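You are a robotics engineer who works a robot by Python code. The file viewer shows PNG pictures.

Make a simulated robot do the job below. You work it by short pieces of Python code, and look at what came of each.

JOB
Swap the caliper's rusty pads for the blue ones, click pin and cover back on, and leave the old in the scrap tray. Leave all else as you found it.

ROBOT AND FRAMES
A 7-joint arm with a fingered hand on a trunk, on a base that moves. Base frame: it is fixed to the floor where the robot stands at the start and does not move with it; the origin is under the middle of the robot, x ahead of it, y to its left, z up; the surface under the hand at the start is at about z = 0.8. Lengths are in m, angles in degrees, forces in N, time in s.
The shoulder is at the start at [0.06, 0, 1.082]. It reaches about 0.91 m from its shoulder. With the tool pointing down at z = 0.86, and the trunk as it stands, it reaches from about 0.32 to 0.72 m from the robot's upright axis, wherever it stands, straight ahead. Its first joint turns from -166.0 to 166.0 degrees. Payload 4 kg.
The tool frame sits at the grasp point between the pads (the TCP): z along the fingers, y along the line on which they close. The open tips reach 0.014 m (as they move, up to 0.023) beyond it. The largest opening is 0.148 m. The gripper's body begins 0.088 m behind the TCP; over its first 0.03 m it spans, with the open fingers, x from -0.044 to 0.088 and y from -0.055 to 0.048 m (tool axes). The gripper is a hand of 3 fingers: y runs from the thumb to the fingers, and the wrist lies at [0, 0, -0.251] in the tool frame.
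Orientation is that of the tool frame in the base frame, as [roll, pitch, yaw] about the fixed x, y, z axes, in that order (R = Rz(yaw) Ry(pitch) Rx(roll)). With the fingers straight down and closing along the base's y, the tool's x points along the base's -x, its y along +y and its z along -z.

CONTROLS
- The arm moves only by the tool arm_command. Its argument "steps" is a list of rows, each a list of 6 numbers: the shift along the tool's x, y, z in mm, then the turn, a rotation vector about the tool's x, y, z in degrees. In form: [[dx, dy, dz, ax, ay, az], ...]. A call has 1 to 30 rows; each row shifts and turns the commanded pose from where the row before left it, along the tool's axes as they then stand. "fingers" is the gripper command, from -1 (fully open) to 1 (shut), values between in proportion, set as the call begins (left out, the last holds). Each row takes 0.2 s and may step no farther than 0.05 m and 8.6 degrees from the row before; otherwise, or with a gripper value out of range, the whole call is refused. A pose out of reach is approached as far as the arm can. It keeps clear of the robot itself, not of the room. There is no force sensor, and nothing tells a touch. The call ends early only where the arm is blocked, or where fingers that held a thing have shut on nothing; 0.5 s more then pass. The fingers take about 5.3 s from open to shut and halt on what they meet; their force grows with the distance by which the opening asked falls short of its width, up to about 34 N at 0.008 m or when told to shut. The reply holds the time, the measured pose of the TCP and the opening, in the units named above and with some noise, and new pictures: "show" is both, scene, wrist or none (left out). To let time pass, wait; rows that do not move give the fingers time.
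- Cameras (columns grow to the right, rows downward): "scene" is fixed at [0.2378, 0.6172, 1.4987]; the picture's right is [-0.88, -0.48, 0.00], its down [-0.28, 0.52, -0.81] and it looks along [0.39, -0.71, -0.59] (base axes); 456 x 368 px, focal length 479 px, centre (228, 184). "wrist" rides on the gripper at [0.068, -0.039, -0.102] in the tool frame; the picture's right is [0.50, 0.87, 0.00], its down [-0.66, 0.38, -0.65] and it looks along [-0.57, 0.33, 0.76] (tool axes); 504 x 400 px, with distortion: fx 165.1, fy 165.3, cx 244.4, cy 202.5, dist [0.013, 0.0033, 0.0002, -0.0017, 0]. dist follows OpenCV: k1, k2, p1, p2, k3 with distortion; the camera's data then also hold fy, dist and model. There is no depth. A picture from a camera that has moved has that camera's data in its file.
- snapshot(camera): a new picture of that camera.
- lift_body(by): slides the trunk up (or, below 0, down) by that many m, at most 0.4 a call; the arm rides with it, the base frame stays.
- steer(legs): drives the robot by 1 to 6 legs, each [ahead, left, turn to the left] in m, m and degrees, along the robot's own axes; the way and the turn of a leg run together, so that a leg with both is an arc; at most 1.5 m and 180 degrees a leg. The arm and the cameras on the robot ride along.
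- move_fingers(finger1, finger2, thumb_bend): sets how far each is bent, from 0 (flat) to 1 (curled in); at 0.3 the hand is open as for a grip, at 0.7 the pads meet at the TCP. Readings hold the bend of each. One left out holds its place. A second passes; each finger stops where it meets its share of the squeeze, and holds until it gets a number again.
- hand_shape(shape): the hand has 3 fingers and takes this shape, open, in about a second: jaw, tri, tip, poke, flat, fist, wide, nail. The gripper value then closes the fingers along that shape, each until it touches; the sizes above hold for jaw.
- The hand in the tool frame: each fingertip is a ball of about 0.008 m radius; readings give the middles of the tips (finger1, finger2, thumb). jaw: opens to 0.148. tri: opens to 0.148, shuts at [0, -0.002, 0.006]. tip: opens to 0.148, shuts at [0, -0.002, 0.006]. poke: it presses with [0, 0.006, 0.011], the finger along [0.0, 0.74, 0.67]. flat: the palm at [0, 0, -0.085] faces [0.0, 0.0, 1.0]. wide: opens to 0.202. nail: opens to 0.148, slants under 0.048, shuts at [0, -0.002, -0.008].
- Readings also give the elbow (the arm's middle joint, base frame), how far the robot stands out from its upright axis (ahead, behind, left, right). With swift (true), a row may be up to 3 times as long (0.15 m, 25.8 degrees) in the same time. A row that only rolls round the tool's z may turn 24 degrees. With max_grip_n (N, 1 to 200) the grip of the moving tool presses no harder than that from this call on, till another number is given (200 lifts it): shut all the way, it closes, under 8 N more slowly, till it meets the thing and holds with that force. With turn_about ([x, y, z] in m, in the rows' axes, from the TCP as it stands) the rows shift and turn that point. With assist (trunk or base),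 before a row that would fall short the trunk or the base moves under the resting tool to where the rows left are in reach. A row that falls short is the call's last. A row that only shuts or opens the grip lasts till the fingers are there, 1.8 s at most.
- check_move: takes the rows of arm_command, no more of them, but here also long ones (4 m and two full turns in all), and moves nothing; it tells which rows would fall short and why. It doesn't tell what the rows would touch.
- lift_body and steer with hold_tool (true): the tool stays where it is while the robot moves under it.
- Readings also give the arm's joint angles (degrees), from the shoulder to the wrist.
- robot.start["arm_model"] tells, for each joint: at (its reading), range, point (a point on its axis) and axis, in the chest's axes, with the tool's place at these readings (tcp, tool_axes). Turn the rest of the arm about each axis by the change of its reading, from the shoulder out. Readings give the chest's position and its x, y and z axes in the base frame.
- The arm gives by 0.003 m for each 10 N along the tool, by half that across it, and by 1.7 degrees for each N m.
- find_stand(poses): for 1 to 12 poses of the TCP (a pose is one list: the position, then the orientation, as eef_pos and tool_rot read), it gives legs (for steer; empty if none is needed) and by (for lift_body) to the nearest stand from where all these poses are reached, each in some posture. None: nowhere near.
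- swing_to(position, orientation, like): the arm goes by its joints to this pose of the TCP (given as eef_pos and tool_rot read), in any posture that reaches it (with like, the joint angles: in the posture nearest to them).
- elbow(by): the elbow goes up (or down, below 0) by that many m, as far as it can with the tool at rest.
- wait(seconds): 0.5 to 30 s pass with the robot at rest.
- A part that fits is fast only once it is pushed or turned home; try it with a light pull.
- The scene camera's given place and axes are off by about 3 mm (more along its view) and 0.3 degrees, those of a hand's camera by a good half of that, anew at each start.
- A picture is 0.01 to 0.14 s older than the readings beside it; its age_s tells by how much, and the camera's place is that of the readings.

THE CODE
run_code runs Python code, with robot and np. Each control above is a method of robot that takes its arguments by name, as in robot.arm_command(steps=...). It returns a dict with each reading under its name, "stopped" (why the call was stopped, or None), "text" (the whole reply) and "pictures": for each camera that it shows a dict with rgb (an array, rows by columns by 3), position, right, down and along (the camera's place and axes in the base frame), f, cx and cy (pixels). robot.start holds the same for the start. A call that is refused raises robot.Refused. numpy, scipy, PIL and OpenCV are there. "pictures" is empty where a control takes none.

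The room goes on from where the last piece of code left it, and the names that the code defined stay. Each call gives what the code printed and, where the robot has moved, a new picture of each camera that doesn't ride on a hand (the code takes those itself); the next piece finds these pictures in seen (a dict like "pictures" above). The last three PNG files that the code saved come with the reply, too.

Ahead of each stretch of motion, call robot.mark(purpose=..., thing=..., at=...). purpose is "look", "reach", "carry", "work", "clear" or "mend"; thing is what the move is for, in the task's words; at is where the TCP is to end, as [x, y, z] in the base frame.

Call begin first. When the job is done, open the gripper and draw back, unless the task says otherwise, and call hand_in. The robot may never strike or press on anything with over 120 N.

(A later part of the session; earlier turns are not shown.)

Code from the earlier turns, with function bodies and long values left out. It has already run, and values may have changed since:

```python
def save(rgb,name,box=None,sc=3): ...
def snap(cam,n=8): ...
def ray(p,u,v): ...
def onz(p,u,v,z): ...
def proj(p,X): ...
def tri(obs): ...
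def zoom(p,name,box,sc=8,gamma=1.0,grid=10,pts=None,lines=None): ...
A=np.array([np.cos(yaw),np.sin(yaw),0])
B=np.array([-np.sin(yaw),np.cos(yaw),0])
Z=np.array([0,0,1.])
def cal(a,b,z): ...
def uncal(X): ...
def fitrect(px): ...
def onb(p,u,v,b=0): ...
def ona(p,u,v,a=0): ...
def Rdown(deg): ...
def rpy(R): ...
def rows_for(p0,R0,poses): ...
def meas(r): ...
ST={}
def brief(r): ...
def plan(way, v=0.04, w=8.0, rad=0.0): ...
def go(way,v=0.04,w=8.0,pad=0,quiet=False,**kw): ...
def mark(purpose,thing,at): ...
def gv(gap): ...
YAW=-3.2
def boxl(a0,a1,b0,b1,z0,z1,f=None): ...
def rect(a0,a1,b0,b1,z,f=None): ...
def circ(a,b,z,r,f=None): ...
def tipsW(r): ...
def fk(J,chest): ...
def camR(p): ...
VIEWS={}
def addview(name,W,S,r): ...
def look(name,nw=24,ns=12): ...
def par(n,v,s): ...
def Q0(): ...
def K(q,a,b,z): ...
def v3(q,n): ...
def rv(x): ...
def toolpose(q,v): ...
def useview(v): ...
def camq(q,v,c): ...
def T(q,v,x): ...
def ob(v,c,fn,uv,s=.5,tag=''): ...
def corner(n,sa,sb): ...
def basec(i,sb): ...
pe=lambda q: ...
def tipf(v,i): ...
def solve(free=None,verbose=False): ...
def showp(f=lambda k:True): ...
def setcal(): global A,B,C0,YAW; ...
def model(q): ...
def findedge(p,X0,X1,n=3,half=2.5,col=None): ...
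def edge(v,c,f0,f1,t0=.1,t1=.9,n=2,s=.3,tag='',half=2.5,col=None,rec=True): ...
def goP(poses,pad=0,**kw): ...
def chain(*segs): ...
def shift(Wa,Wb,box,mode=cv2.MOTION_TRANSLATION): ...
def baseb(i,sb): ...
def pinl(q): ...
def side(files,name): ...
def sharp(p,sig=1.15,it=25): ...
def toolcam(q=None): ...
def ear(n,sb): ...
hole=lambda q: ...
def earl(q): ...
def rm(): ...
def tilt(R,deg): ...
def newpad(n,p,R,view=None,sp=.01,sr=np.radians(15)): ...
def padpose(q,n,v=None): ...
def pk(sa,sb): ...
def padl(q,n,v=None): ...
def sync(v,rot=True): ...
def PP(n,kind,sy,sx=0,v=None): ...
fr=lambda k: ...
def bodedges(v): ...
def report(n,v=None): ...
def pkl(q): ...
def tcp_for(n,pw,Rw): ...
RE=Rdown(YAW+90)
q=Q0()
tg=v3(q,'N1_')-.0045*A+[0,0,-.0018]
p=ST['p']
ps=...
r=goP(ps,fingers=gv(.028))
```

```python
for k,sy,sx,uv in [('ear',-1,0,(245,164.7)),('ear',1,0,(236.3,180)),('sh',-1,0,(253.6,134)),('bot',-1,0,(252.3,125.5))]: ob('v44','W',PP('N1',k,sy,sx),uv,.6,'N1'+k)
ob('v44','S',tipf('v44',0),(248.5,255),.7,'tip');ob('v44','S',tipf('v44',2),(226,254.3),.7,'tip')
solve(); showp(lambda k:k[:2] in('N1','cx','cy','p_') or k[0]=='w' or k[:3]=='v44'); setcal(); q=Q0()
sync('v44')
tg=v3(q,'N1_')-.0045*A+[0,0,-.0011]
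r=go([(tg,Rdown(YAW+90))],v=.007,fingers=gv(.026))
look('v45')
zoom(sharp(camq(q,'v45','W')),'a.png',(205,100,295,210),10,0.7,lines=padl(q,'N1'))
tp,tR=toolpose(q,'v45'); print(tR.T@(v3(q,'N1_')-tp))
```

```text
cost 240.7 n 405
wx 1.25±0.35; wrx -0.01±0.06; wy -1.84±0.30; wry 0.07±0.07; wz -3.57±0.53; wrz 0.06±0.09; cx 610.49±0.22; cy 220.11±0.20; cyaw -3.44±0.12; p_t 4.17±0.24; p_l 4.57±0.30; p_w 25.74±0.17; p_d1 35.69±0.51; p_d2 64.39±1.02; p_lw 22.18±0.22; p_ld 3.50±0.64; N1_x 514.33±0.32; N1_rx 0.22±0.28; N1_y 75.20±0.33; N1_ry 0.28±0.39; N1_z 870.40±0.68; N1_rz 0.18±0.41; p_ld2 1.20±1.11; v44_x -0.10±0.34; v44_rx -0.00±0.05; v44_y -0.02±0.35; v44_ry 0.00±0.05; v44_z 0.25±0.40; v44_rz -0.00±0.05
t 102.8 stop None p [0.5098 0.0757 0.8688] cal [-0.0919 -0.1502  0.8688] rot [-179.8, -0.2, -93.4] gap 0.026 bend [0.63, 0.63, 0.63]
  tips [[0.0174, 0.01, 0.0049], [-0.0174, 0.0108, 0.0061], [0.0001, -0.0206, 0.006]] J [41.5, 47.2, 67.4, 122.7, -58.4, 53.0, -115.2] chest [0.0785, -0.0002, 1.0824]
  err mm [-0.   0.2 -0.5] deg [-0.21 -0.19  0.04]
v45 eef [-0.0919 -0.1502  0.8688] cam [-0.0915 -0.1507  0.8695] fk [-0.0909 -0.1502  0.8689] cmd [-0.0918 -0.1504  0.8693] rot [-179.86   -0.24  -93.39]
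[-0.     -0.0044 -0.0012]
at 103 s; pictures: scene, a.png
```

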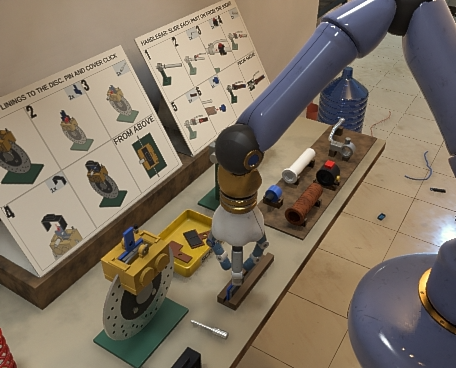

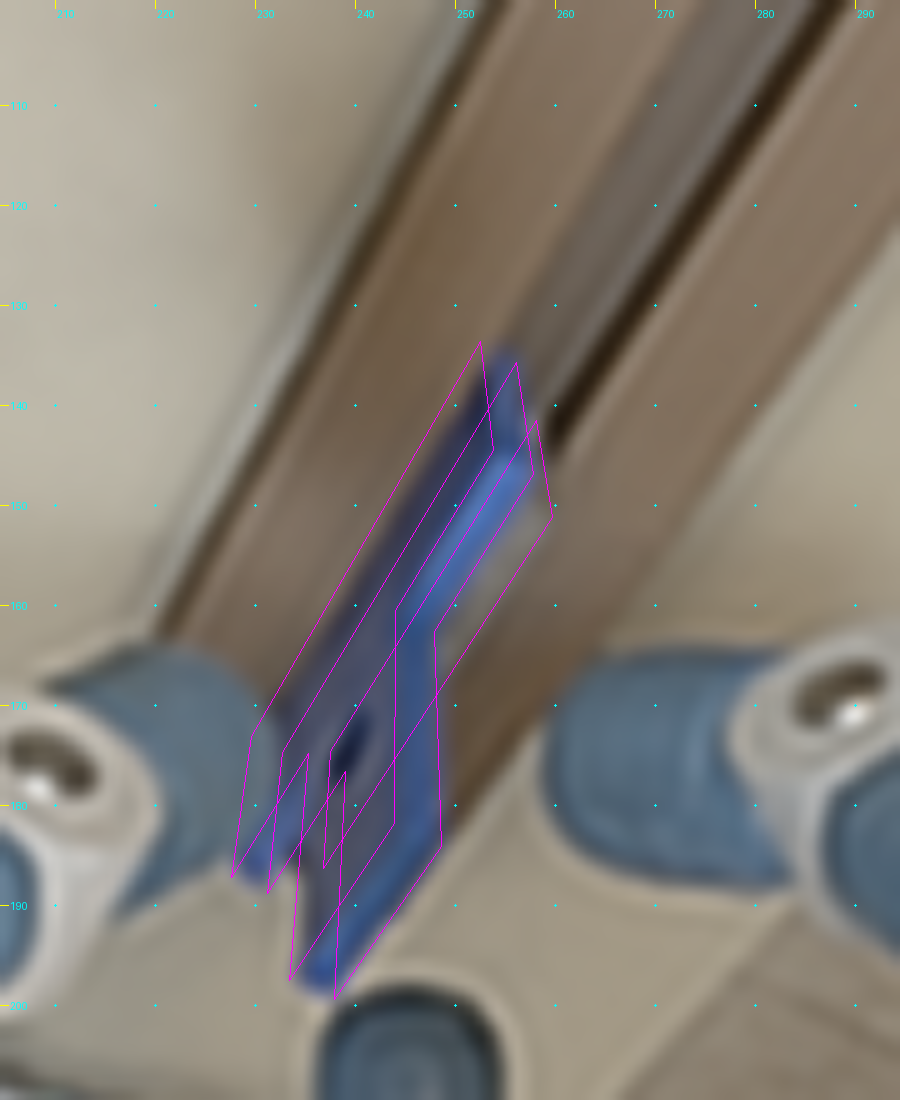

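```python
r=robot.move_fingers(finger1=.712,finger2=.712,thumb_bend=.665); brief(r)
r=robot.move_fingers(thumb_bend=.707); brief(r)
look('v46',16,4)
zoom(sharp(camq(q,'v46','W')),'a.png',(205,100,295,210),9,0.7,lines=padl(q,'N1'))
```

```text
t 103.7 stop None p [0.5099 0.076  0.869 ] cal [-0.0918 -0.1499  0.869 ] rot [-179.8, -0.2, -93.3] gap 0.0058 bend [0.7, 0.7, 0.66]
  tips [[0.0086, 0.0041, 0.0049], [-0.0072, 0.0037, 0.0043], [0.0001, -0.0148, 0.006]] J [41.5, 47.1, 67.5, 122.7, -58.4, 52.9, -115.2] chest [0.0785, 0.0001, 1.0823]
  err mm [ 0.1  0.5 -0.3] deg [-0.21 -0.19  0.14]
t 105.0 stop None p [0.5098 0.0759 0.8687] cal [-0.0919 -0.15    0.8687] rot [-179.8, -0.2, -93.3] gap 0.002 bend [0.71, 0.71, 0.69]
  tips [[0.0057, 0.0023, 0.0049], [-0.0055, 0.0017, 0.0058], [-0.0001, -0.013, 0.0073]] J [41.5, 47.1, 67.4, 122.8, -58.5, 52.9, -115.2] chest [0.0785, 0.0001, 1.0823]
  err mm [-0.   0.4 -0.6] deg [-0.21 -0.19  0.14]
v46 eef [-0.0919 -0.15    0.8687] cam [-0.0915 -0.1505  0.8694] fk [-0.0909 -0.1502  0.869 ] cmd [-0.0918 -0.1504  0.8693] rot [-179.81   -0.26  -93.33]
at 105 s; pictures: scene, a.png
```

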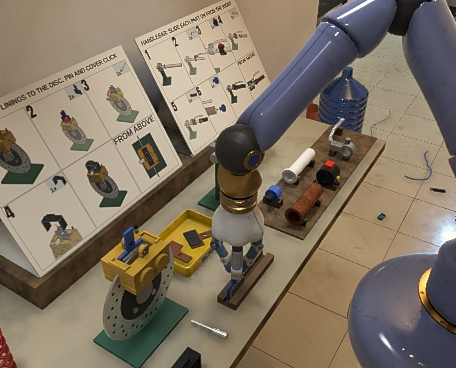

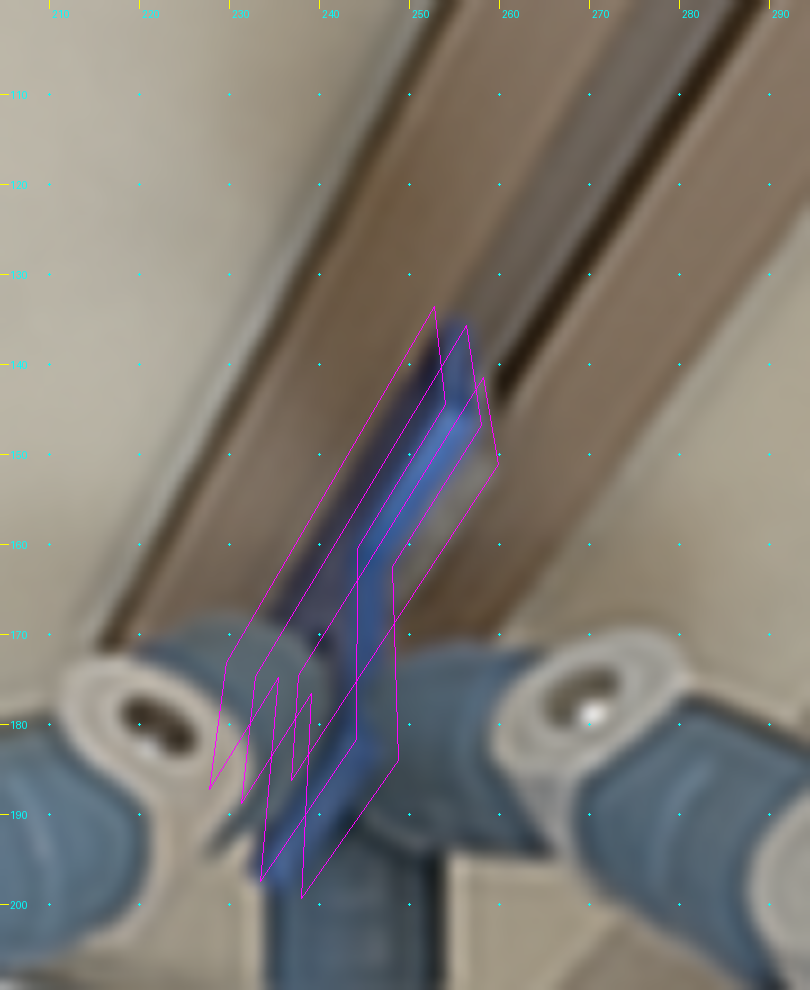

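```python
RW=Rdown(YAW-90)
tg=cal(-.009,0,1.084)
mark('carry','second blue pad',cal(-.003,0,1.022))
p=ST['p']
ps=chain(([(p+[0,0,.014],None)],.007),([(p+[.001,.002,.07],Rdown(YAW+78)),(np.array([.52,.10,1.03]),Rdown(YAW+20)),(np.array([.555,.15,1.09]),Rdown(YAW-45)),(cal(-.016,-.015,1.098),Rdown(YAW-86)),(tg,RW)],.03,8.3))
print(len(ps),robot.check_move(steps=rows_for(ST['p'],ST['R'],ps))['text'])
r=goP(ps)
look('v47')
zoom(sharp(camq(q,'v47','W')),'a.png',(195,105,295,210),10,0.7)
zoom(camq(q,'v47','S'),'b.png',(95,190,175,280),12,0.7)
```

```text
28 every row is in reach
fingertips at the last pose, as now bent (base frame): [[0.604, 0.228, 1.08], [0.603, 0.216, 1.08], [0.589, 0.223, 1.078]]
t 111.0 stop None p [0.6036 0.2227 1.0848] cal [-0.007   0.0022  1.0848] rot [179.5, 0.3, 86.8] gap 0.0018 bend [0.71, 0.71, 0.69]
  tips [[0.0057, 0.0023, 0.0049], [-0.0055, 0.0017, 0.0058], [-0.0001, -0.013, 0.0073]] J [-0.1, 32.7, 41.7, 73.4, -21.7, 81.4, 43.3] chest [0.0785, 0.0001, 1.0817]
  err mm [2.1 2.  0.8] deg [-0.33 -0.48  0.24]
v47 eef [-0.007   0.0022  1.0848] cam [-0.0065  0.0013  1.0843] fk [-0.0077  0.0029  1.0856] cmd [-0.009  0.     1.084] rot [179.66   0.22  86.88]
at 111 s; pictures: scene, a.png, b.png
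```

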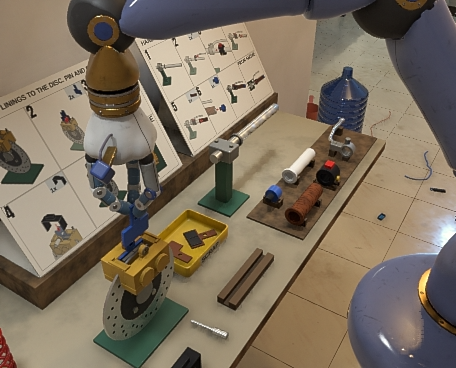

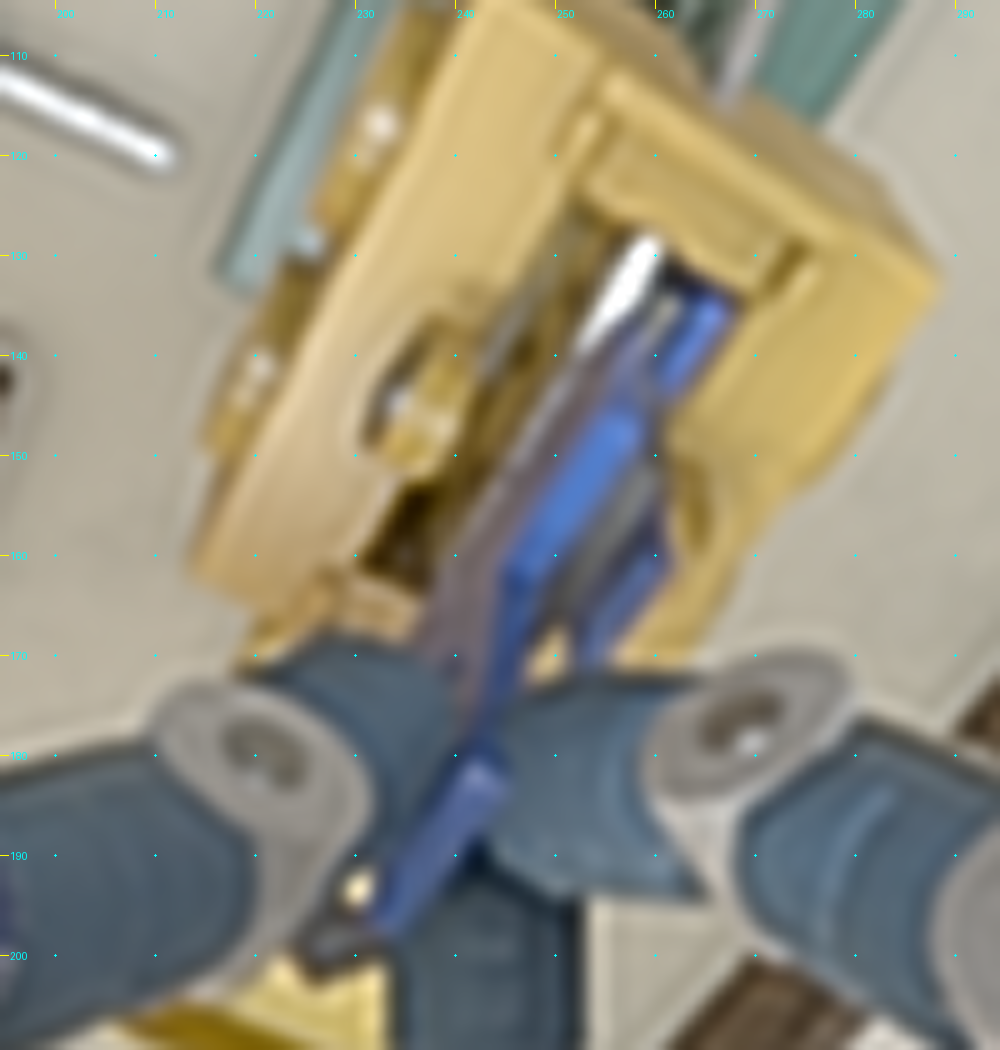

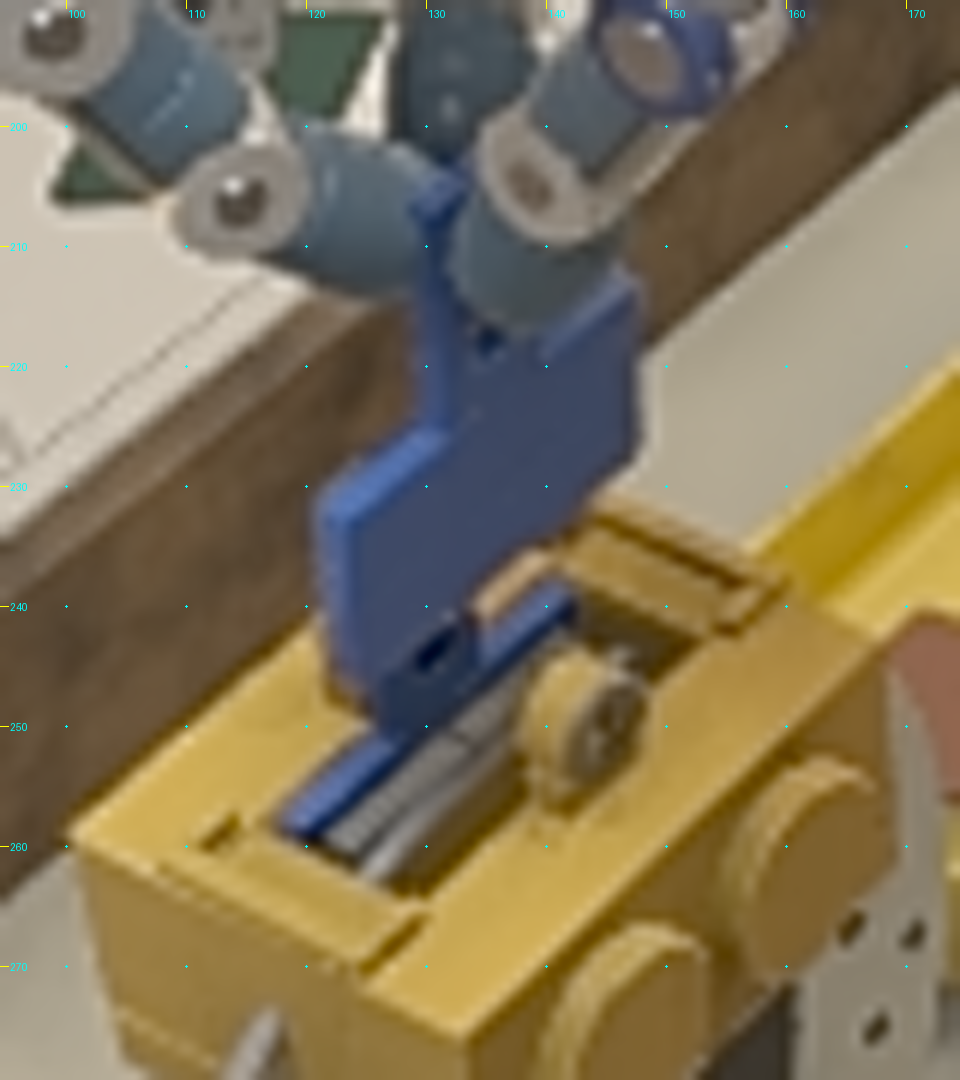

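```python
RN=np.array([-A,-B,Z]).T
newpad('H2',[0.0003,-.007,-.0013],RW.T@RN,'v47',sp=[.002,.002,.001])
for k,sy,sx,uv in [('ear',-1,0,(243.3,181)),('ear',1,0,(232.8,197.5)),('sh',-1,0,(257.3,145.5)),('bot',-1,1,(256.3,136))]: ob('v47','W',PP('H2',k,sy,sx),uv,.6 if k!='bot' else 1.,'H2'+k)
for k,sy,sx,uv in [('ear',-1,0,(129.7,207.2)),('sh',-1,0,(121.8,232.3)),('sh',1,0,(146.7,212.5)),('bot',-1,1,(124.8,247.3)),('bot',1,1,(148,227.3))]: ob('v47','S',PP('H2',k,sy,sx),uv,.5,'H2'+k)
ob('v47','W',corner('bod',1,1),(289,132.5),.7,'bod');ob('v47','W',corner('bod',-1,-1),(213,162),.7,'bod')
ob('v47','W',pk(-1,1),(251.5,124),.7,'pk');ob('v47','W',pk(1,1),(268.7,134.3),.7,'pk');ob('v47','W',pk(-1,-1),(230.3,160.5),.7,'pk')
fr=lambda k:k[:2]=='H2' or k[:3]=='v47'
solve(fr)
bodedges('v47')
edge('v47','W',PP('H2','bot',-1,1),PP('H2','bot',1,1),.02,.12,n=1,tag='H2 bot',half=1.5)
edge('v47','W',PP('H2','bot',-1,1),PP('H2','bot',1,1),.6,.85,n=1,tag='H2 bot',half=1.5,col=[1,0,-1])
edge('v47','W',PP('H2','sh',-1,-1),PP('H2','root',-1,-1),.15,.85,n=2,tag='H2 sh',half=1.5,col=[1,0,-1])
edge('v47','W',PP('H2','sh',-1,1),PP('H2','root',-1,1),.15,.85,n=2,tag='H2 sh',half=1.5,col=[1,0,-1])
edge('v47','S',PP('H2','sh',-1,-1),PP('H2','bot',-1,-1),.1,.6,n=1,tag='H2 side',col=[1,0,-1],half=2)
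edge('v47','S',PP('H2','sh',1,1),PP('H2','bot',1,1),.1,.9,n=2,tag='H2 side',col=[1,0,-1],half=2)
edge('v47','S',PP('H2','sh',-1,-1),PP('H2','root',-1,-1),.15,.85,n=1,tag='H2 sh',col=[1,0,-1],half=2)
edge('v47','S',PP('H2','bot',1,1),PP('H2','bot',-1,1),.03,.55,n=2,tag='H2 bot',half=1.5)
solve(lambda k:fr(k) or k[:2] in ('p_','H1','N1')); showp(lambda k:fr(k) or k[:2]=='p_'); q=Q0(); report('H2')
zoom(sharp(camq(q,'v47','W')),'a.png',(195,105,295,210),10,0.7,lines=padl(q,'H2')+pkl(q))
zoom(camq(q,'v47','S'),'b.png',(95,190,175,280),12,0.7,lines=padl(q,'H2')[:2])
```

```text
cost 215.3 n 433
no edge v47 W H2 bot
cost 225.5 n 450
p_t 4.27±0.17; p_l 4.49±0.27; p_w 25.71±0.13; p_d1 35.63±0.38; p_d2 64.73±0.68; p_lw 22.17±0.20; p_ld 3.57±0.61; p_ld2 1.46±1.03; H2_x 0.36±0.49; H2_rx -0.07±0.55; H2_y -7.16±0.37; H2_ry 5.51±0.42; H2_z -1.36±0.62; H2_rz -1.16±0.46; v47_x -0.42±0.20; v47_rx 0.01±0.05; v47_y 0.38±0.20; v47_ry 0.01±0.05; v47_z -0.02±0.34; v47_rz 0.00±0.05
ear [ -14.3577    2.3905 1085.8382] axes in cal [[-0.995, -0.015, -0.102], [0.014, -1.0, 0.003], [-0.102, 0.001, 0.995]]
  bot 1 [ -10.3  -23.5 1021.3]
  bot -1 [  -9.5   27.9 1021.2]
  lb 1 [  -1.7  -20.  1023.6]
  lb -1 [  -1.    24.3 1023.5]
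at 111 s; pictures: a.png, b.png
```

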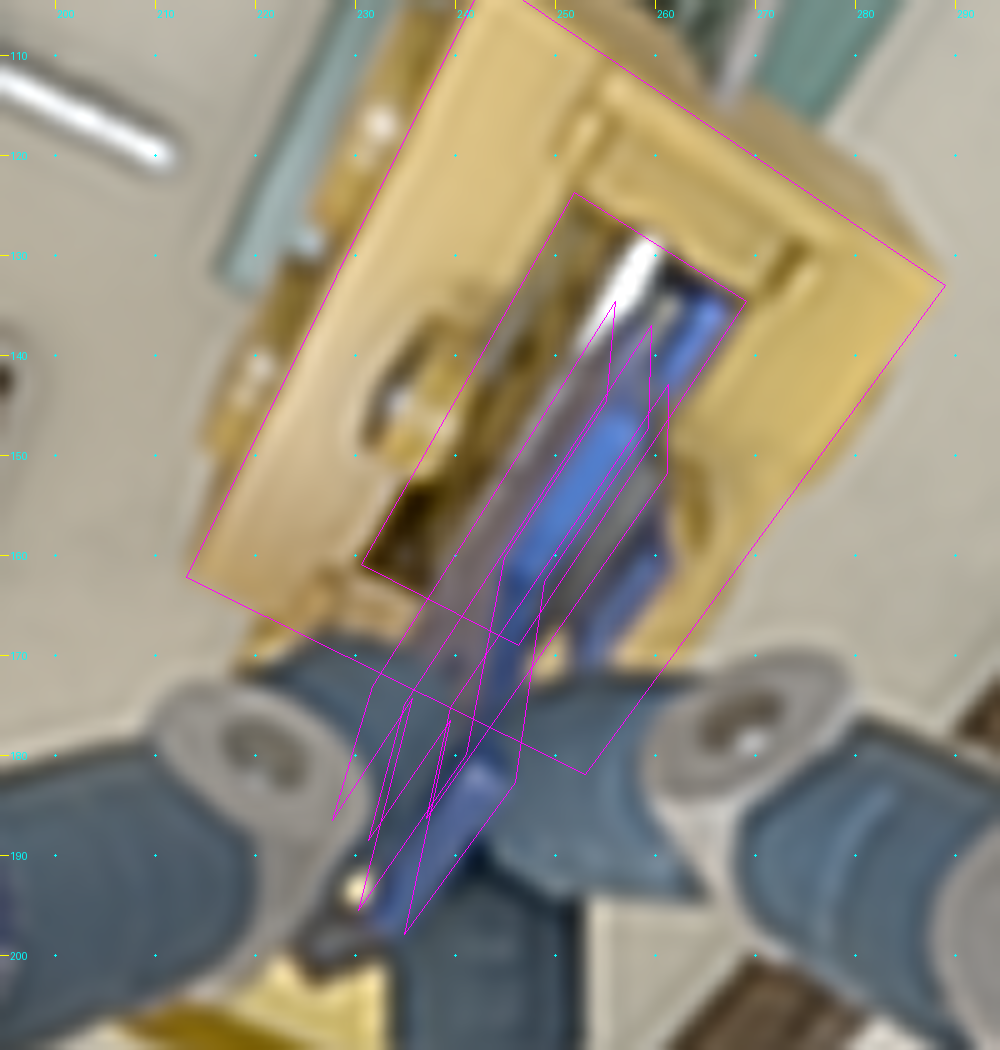

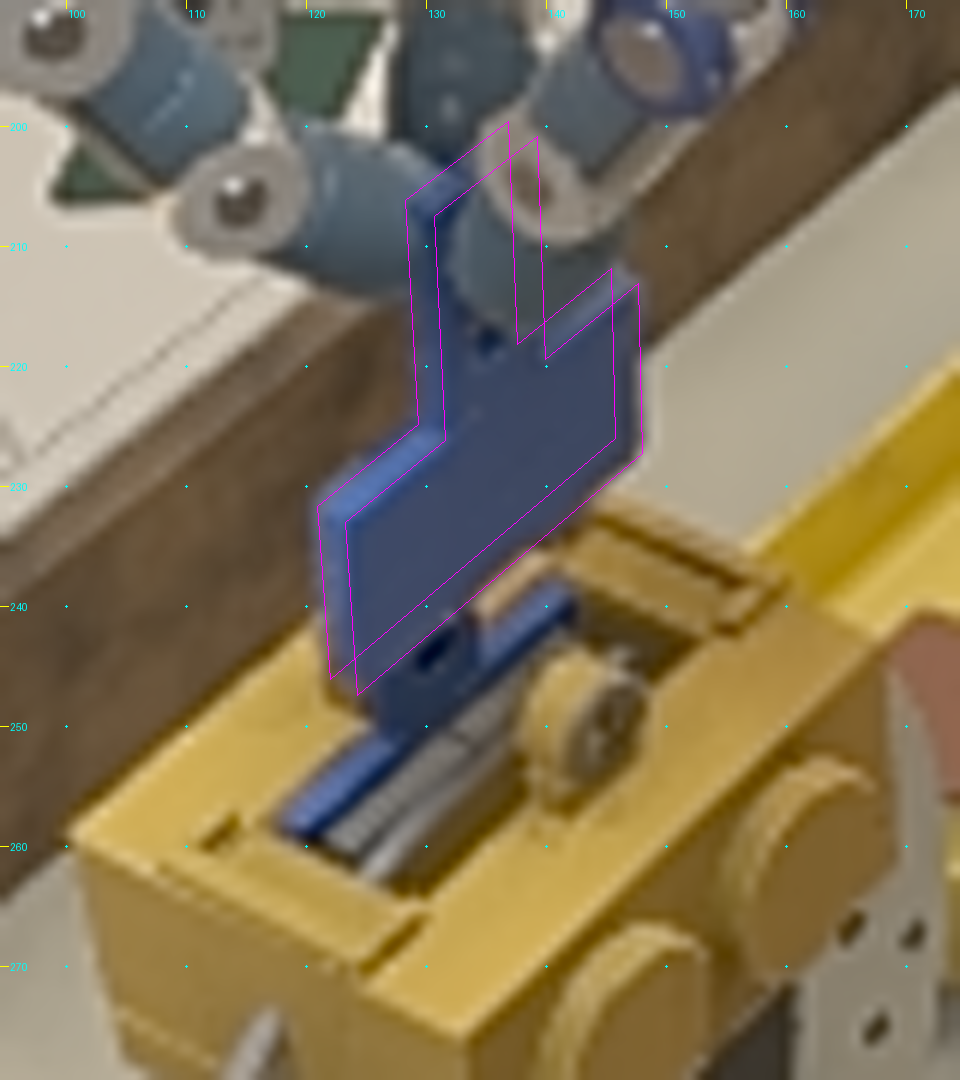

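```python
sync('v47')
ps=chain(([tcp_for('H2',cal(-.008,0,1.075),RN)],.006,3),([tcp_for('H2',cal(-.0088,0,1.055),RN)],.007))
r=goP(ps,pad=1)
look('v48')
bodedges('v48'); solve(lambda k:k[:3]=='v48'); report('H2','v48'); q=Q0()
zoom(sharp(camq(q,'v48','W')),'a.png',(205,105,305,210),10,0.7,lines=padl(q,'H2','v48')+pkl(q))
zoom(camq(q,'v48','S'),'b.png',(95,200,175,290),12,0.7,lines=padl(q,'H2','v48')[:2]+pkl(q))
zoom(sharp(camq(q,'v48','W')),'c.png',(215,115,285,185),14,0.7)
```

```text
t 112.8 stop None p [0.6067 0.2198 1.0528] cal [-0.0038 -0.0005  1.0528] rot [-174.7, 0.2, 87.4] gap 0.0018 bend [0.71, 0.71, 0.69]
  tips [[0.0057, 0.0023, 0.0049], [-0.0055, 0.0017, 0.0058], [-0.0001, -0.013, 0.0073]] J [-0.6, 38.4, 40.6, 70.4, -20.7, 83.7, 41.2] chest [0.0785, 0.0002, 1.0817]
  err mm [-2.  -0.2 -0.2] deg [-0.19 -0.2  -0.33]
v48 eef [-0.0038 -0.0005  1.0528] cam [-0.003   0.0004  1.0516] fk [-0.0031 -0.0005  1.0524] cmd [-0.0018 -0.0002  1.053 ] rot [-174.62    0.13   87.47]
cost 223.9 n 456
ear [ -10.3841   -0.1503 1054.4291] axes in cal [[-1.0, -0.004, -0.002], [0.004, -1.0, 0.002], [-0.002, 0.002, 1.0]]
  bot 1 [-12.5 -26.  989.7]
  bot -1 [-12.3  25.4 989.6]
  lb 1 [ -3.7 -22.5 991.2]
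  lb -1 [ -3.5  21.9 991.1]
at 113 s; pictures: scene, a.png, b.png, c.png
```

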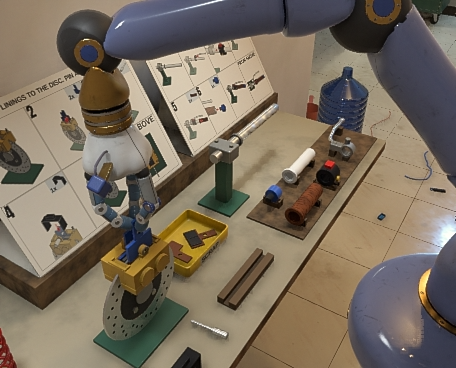

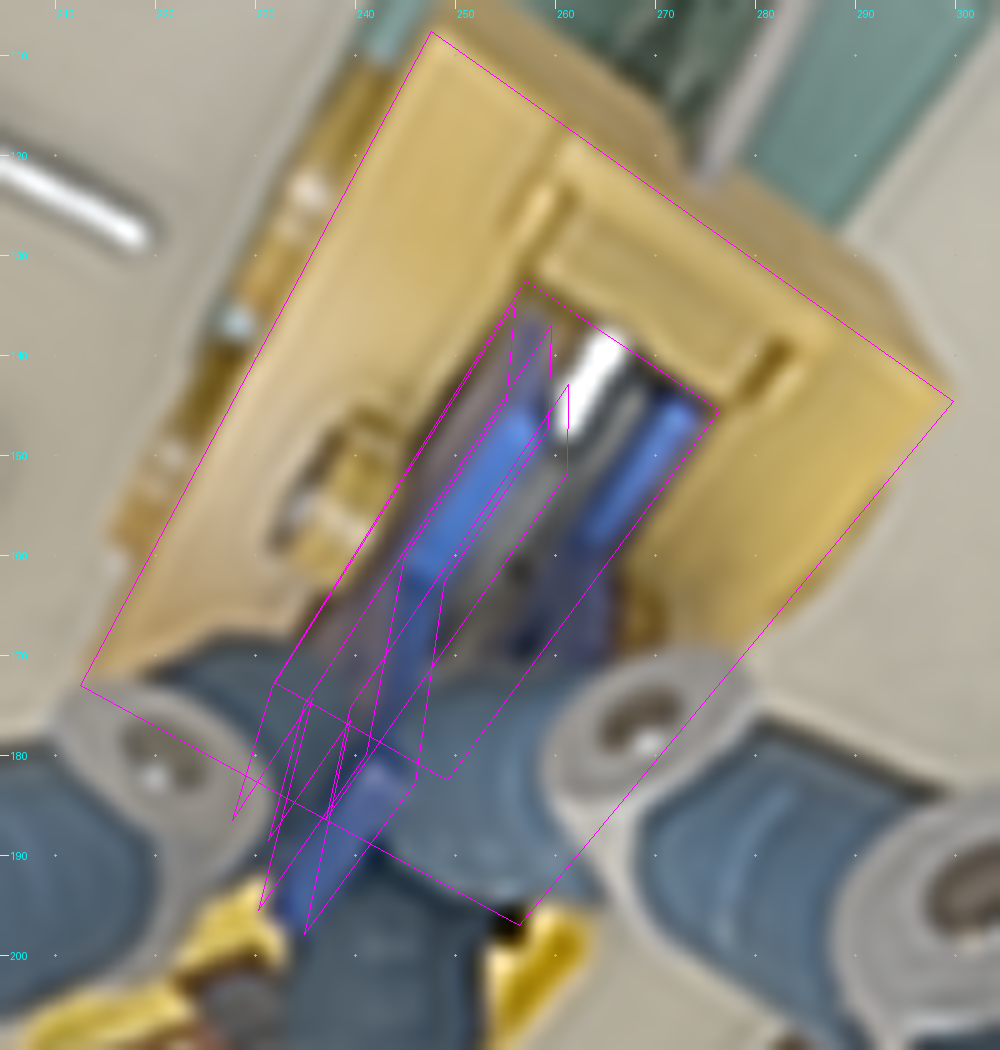

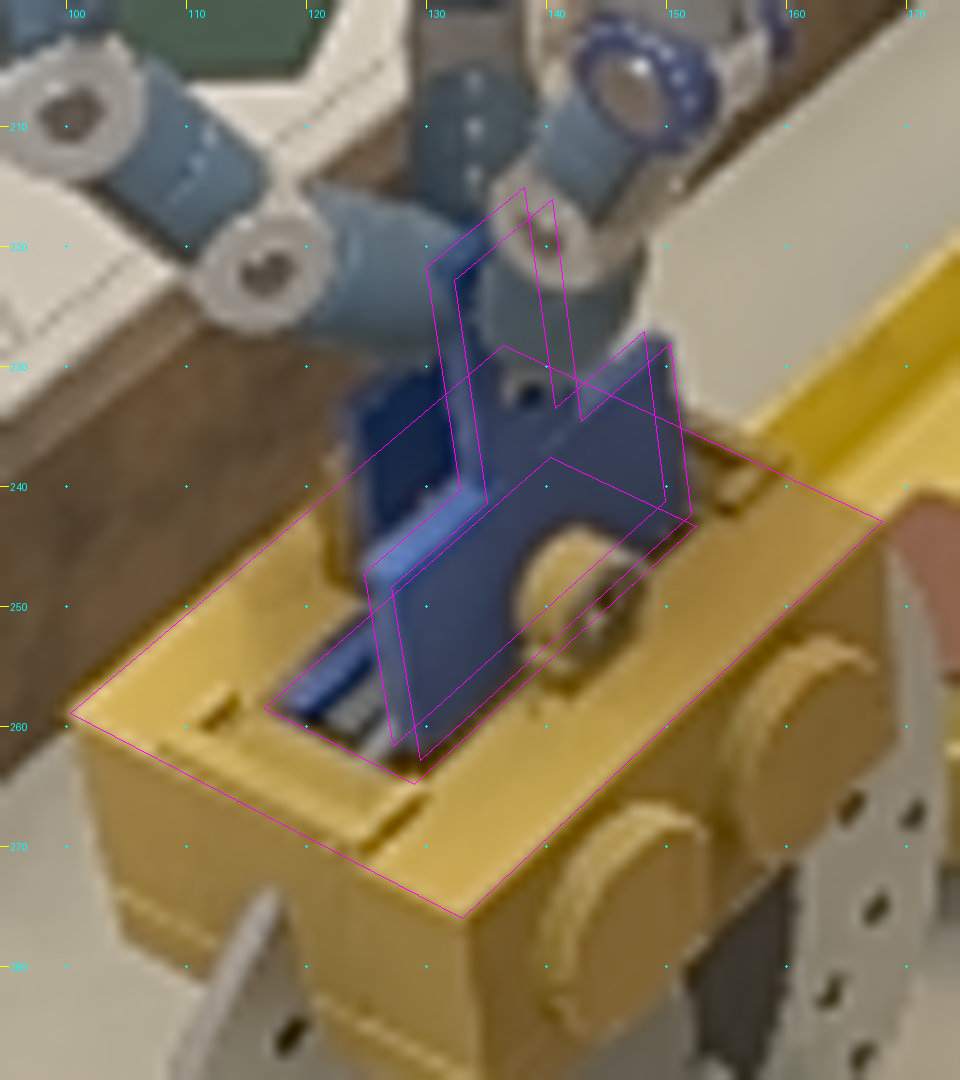

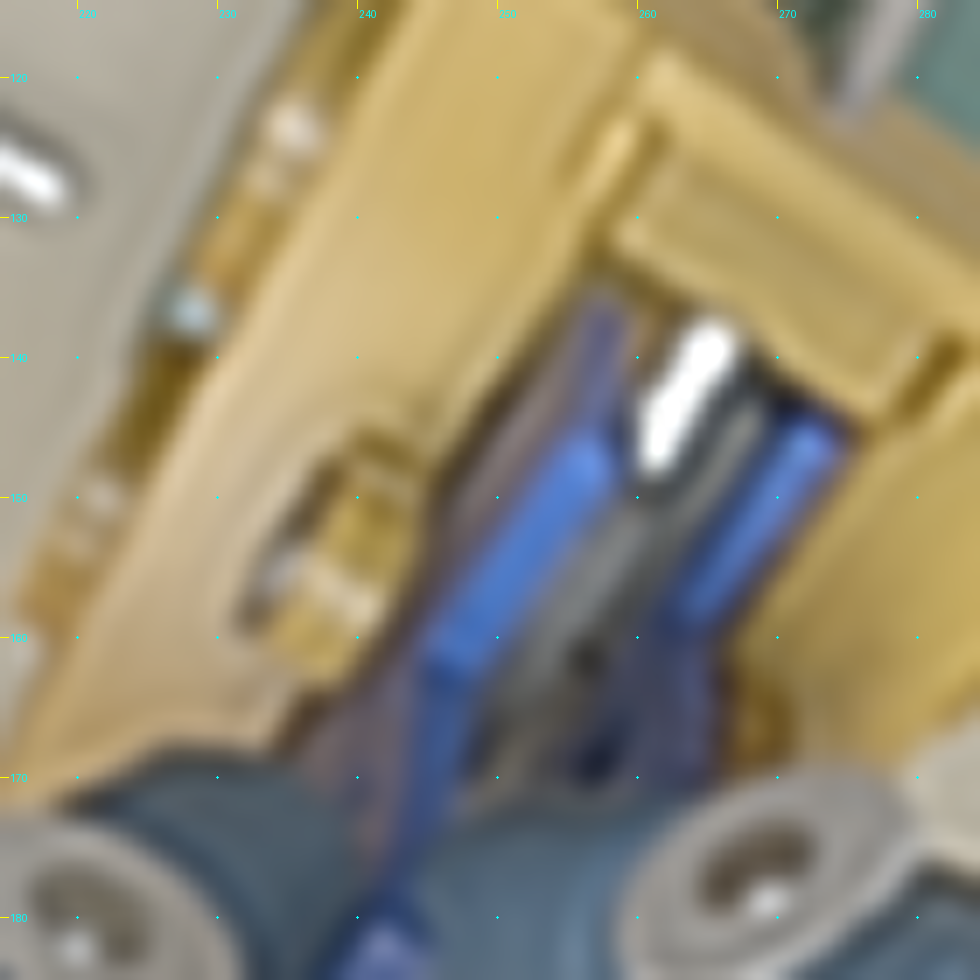

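```python
d=.0010*A+.0003*B
p=ST['p']; R=rv([0,0,np.radians(.2)])@ST['R']
r=goP([(p+d,R),(p+d-.001*Z,R),(p+d-.003*Z,R),(p+d-.005*Z,R),(p+d-.007*Z,R),(p+d-.009*Z,R)])
look('v49')
bodedges('v49'); solve(lambda k:k[:3]=='v49'); report('H2','v49'); q=Q0()
zoom(sharp(camq(q,'v49','W')),'a.png',(205,105,305,210),10,0.7,lines=padl(q,'H2','v49')+pkl(q))
zoom(camq(q,'v49','S'),'b.png',(95,200,175,290),12,0.7,lines=padl(q,'H2','v49')[1:2])
```

```text
t 114.5 stop None p [0.6072 0.2199 1.0448] cal [-0.0033 -0.0004  1.0448] rot [-174.7, 0.2, 87.4] gap 0.0018 bend [0.71, 0.71, 0.69]
  tips [[0.0057, 0.0023, 0.0049], [-0.0055, 0.0017, 0.0058], [-0.0001, -0.013, 0.0073]] J [-0.5, 38.6, 40.4, 71.4, -20.8, 82.5, 41.3] chest [0.0785, 0.0002, 1.0817]
  err mm [-2.5 -0.3  0.8] deg [-0.19 -0.2  -0.53]
v49 eef [-0.0033 -0.0004  1.0448] cam [-0.0029 -0.0023  1.0444] fk [-0.0029 -0.0006  1.045 ] cmd [-0.0008  0.0001  1.044 ] rot [-174.6     0.07   87.46]
cost 225.6 n 462
ear [  -9.967    -0.7393 1046.7357] axes in cal [[-1.0, -0.005, -0.002], [0.005, -1.0, 0.001], [-0.002, 0.001, 1.0]]
  bot 1 [-12.1 -26.5 982. ]
  bot -1 [-11.9  24.9 982. ]
  lb 1 [ -3.3 -23.  983.5]
  lb -1 [ -3.1  21.4 983.5]
at 114 s; pictures: scene, a.png, b.png
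```

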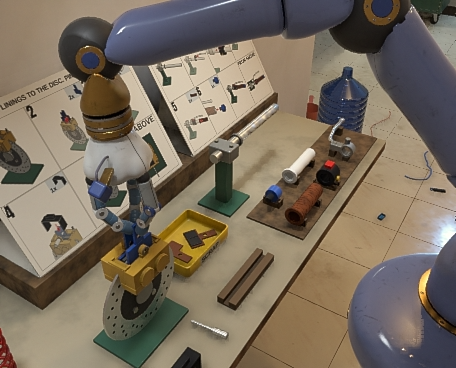

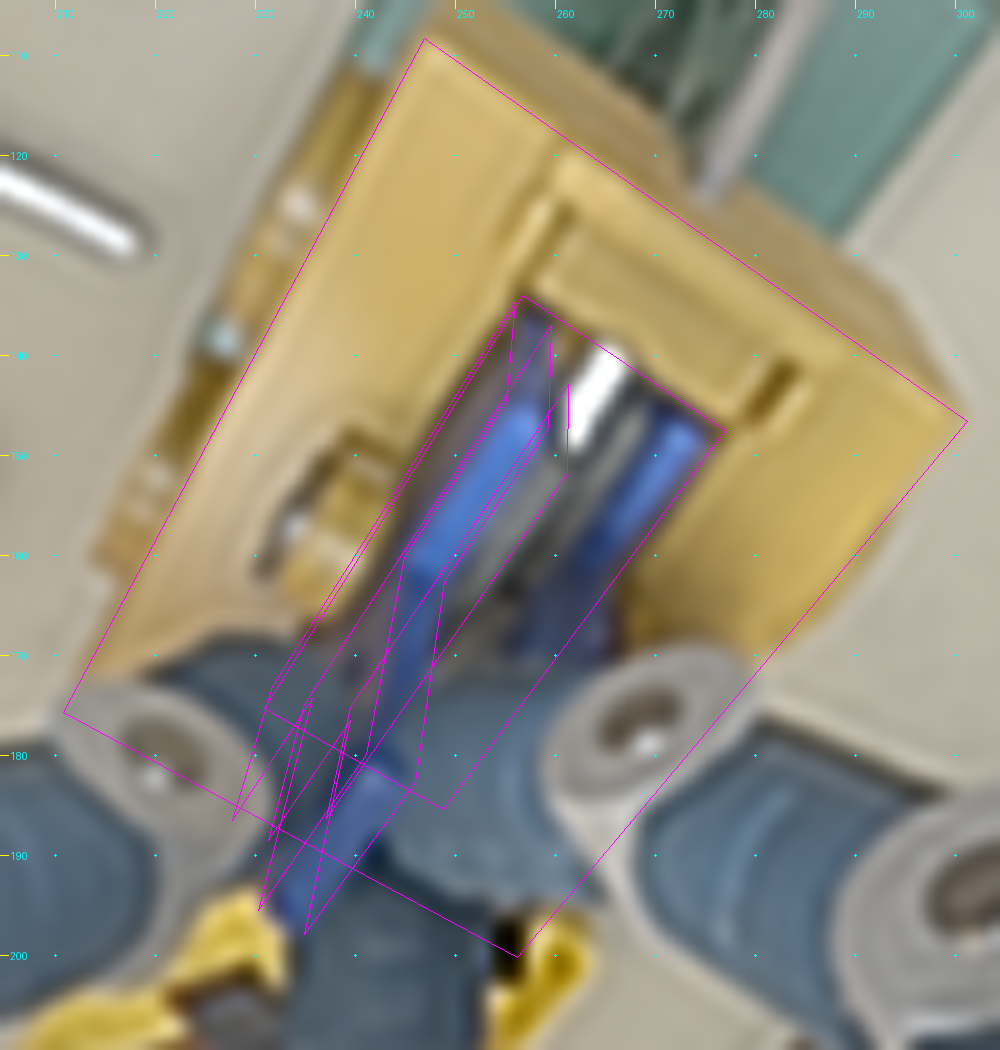

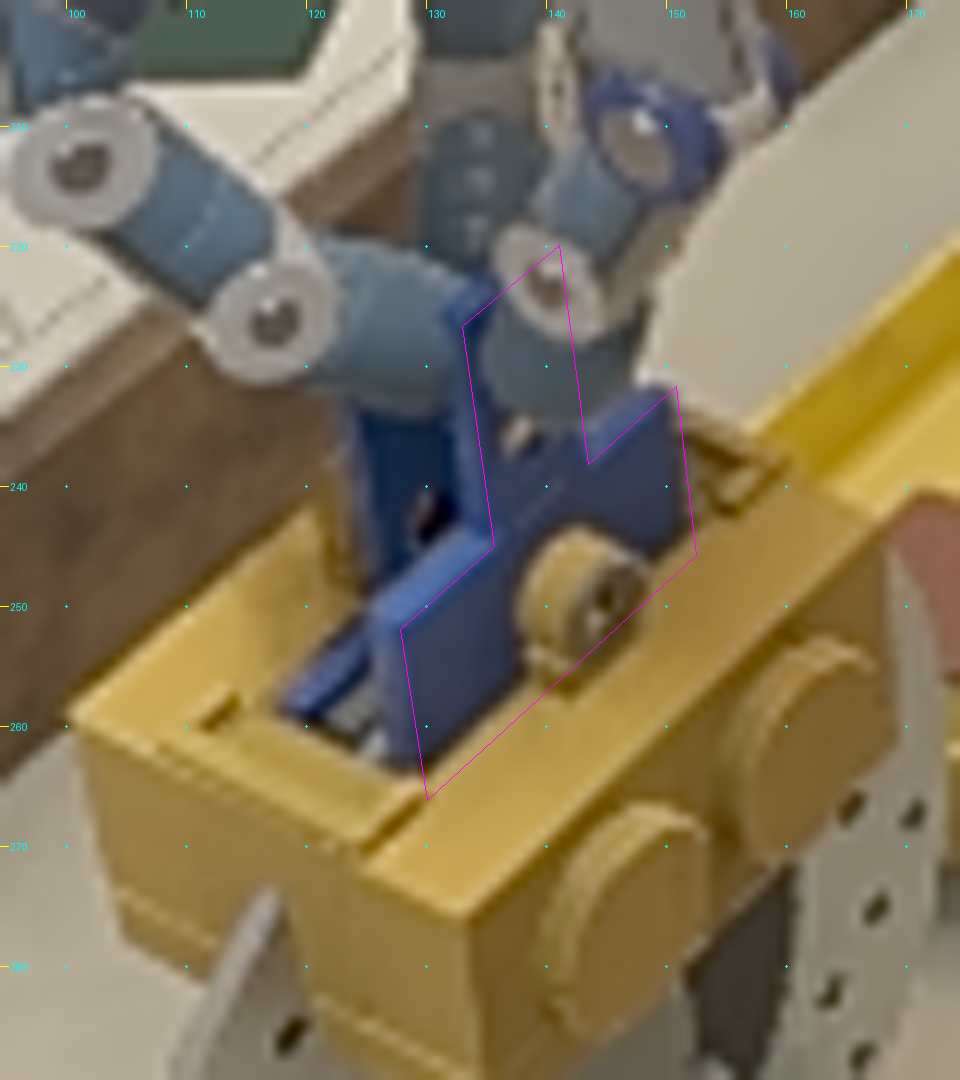

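```python
p=ST['p']
r=goP(chain(([(p+.0004*A+.0007*B-.004*Z,None),(p+.0004*A+.0007*B-.0228*Z,None)],.004)))
look('v50')
bodedges('v50'); solve(lambda k:k[:3]=='v50'); report('H2','v50'); q=Q0()
zoom(sharp(camq(q,'v50','W')),'a.png',(205,110,305,215),10,0.7,lines=padl(q,'H2','v50')+earl(q))
zoom(camq(q,'v50','S'),'b.png',(95,200,175,290),12,0.7,lines=padl(q,'H2','v50')[1:2])
```

```text
t 116.1 stop None p [0.6084 0.2201 1.0224] cal [-0.0021 -0.0001  1.0224] rot [-174.7, 0.2, 87.4] gap 0.0018 bend [0.71, 0.71, 0.69]
  tips [[0.0068, 0.0023, 0.0049], [-0.0059, 0.001, 0.0055], [-0.0007, -0.0128, 0.0074]] J [-0.4, 39.6, 39.7, 73.9, -21.3, 79.1, 41.5] chest [0.0783, 0.0002, 1.0818]
  err mm [-1.7 -0.8  1.2] deg [-0.19 -0.2  -0.53]
v50 eef [-0.0021 -0.0001  1.0224] cam [-0.0021 -0.0008  1.0223] fk [-0.0015 -0.0007  1.0219] cmd [-0.0004  0.0008  1.0212] rot [-174.68    0.09   87.49]
cost 227.9 n 468
ear [  -9.2964    0.011  1024.3415] axes in cal [[-1.0, -0.004, -0.003], [0.004, -1.0, 0.001], [-0.003, 0.001, 1.0]]
  bot 1 [-11.3 -25.8 959.6]
  bot -1 [-11.1  25.7 959.6]
  lb 1 [ -2.6 -22.3 961.1]
  lb -1 [ -2.4  22.1 961.1]
at 116 s; pictures: scene, a.png, b.png
```

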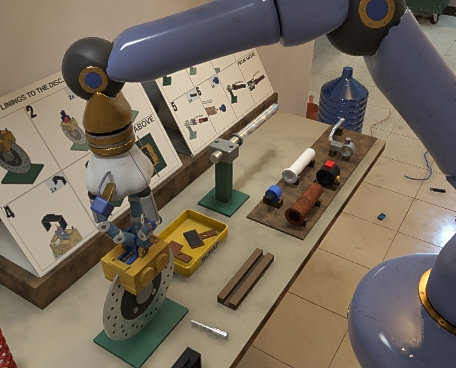

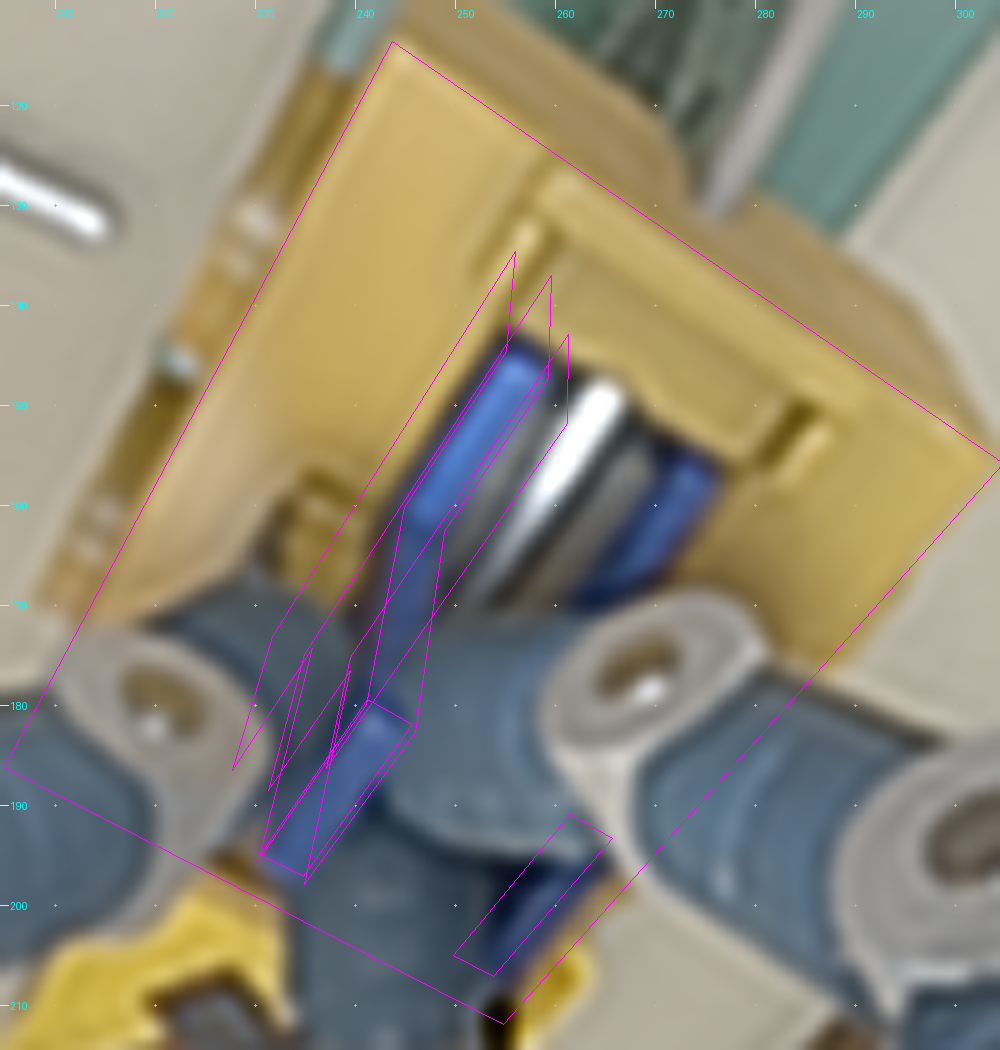

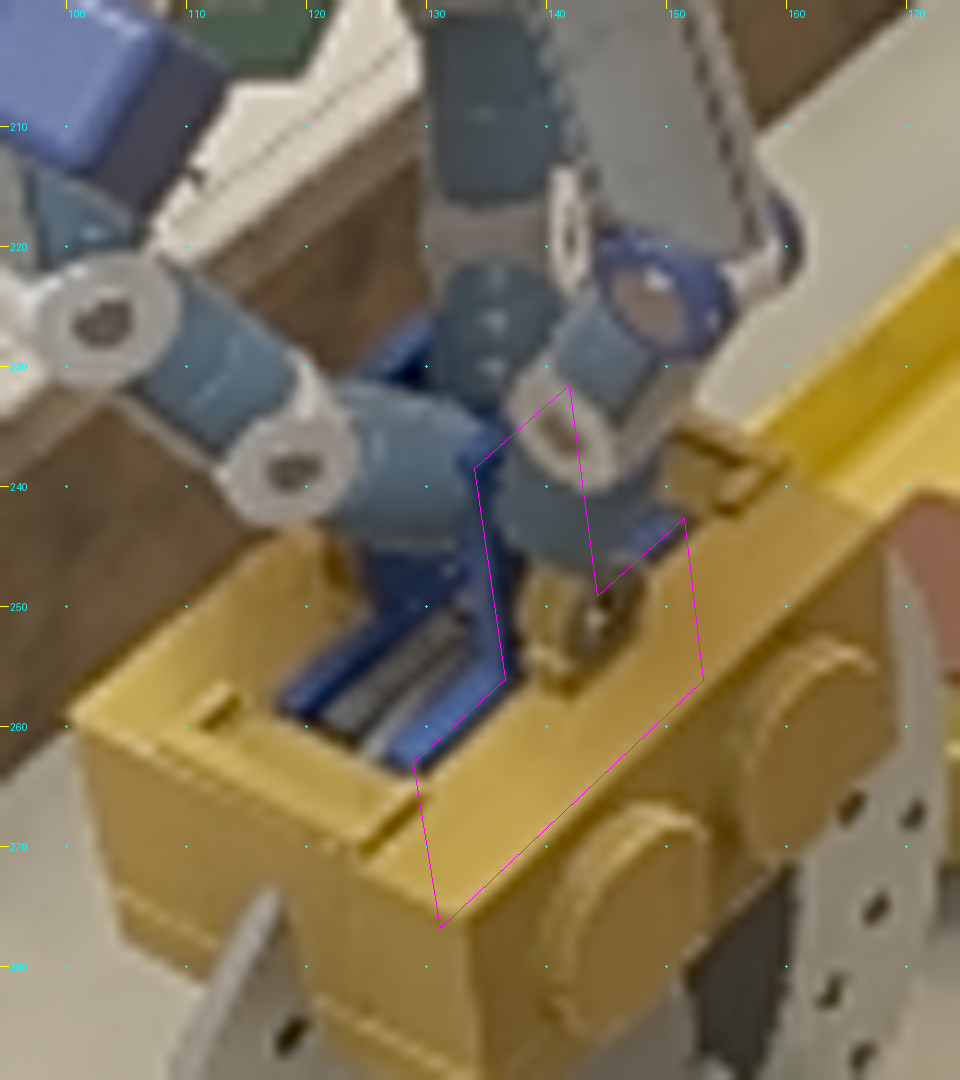

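```python
r=goP([(ST['p']-.001*Z,ST['R'])])
mark('clear','second blue pad',ST['p']+[0,0,.04])
r=robot.move_fingers(finger1=.61,finger2=.61,thumb_bend=.61); brief(r)
look('v51')
bodedges('v51'); solve(lambda k:k[:3]=='v51'); q=Q0()
zoom(sharp(camq(q,'v51','W')),'a.png',(205,110,305,215),10,0.7,lines=earl(q))
zoom(camq(q,'v51','S'),'b.png',(95,200,175,290),12,0.7,lines=earl(q))
zoom(camq(q,'v51','S'),'c.png',(178,305,238,350),18,1.3,grid=5)
```

```text
t 116.6 stop None p [0.6086 0.2199 1.0221] cal [-0.0019 -0.0003  1.0221] rot [-174.7, 0.1, 87.4] gap 0.0018 bend [0.71, 0.71, 0.69]
  tips [[0.0068, 0.0023, 0.0049], [-0.0059, 0.001, 0.0055], [-0.0006, -0.0138, 0.0076]] J [-0.4, 39.6, 39.7, 73.9, -21.2, 79.1, 41.5] chest [0.0782, 0.0003, 1.0818]
  err mm [-1.5 -1.   1.9] deg [-0.09 -0.2  -0.53]
t 117.8 stop None p [0.6088 0.2204 1.02  ] cal [-0.0017  0.0002  1.02  ] rot [-174.7, 0.2, 87.4] gap 0.0272 bend [0.65, 0.62, 0.61]
  tips [[0.0183, 0.0098, 0.0025], [-0.0211, 0.0104, 0.0047], [-0.0003, -0.028, 0.0075]] J [-0.4, 39.7, 39.6, 74.1, -21.3, 78.9, 41.5] chest [0.0785, 0.0001, 1.0817]
  err mm [-1.3 -0.5 -0.2] deg [-0.19 -0.2  -0.53]
v51 eef [-0.0017  0.0002  1.02  ] cam [-0.0018 -0.0014  1.0198] fk [-0.0017 -0.0011  1.0198] cmd [-0.0004  0.0008  1.0202] rot [-174.67    0.08   87.45]
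cost 230.0 n 474
at 118 s; pictures: scene, a.png, b.png, c.png
```

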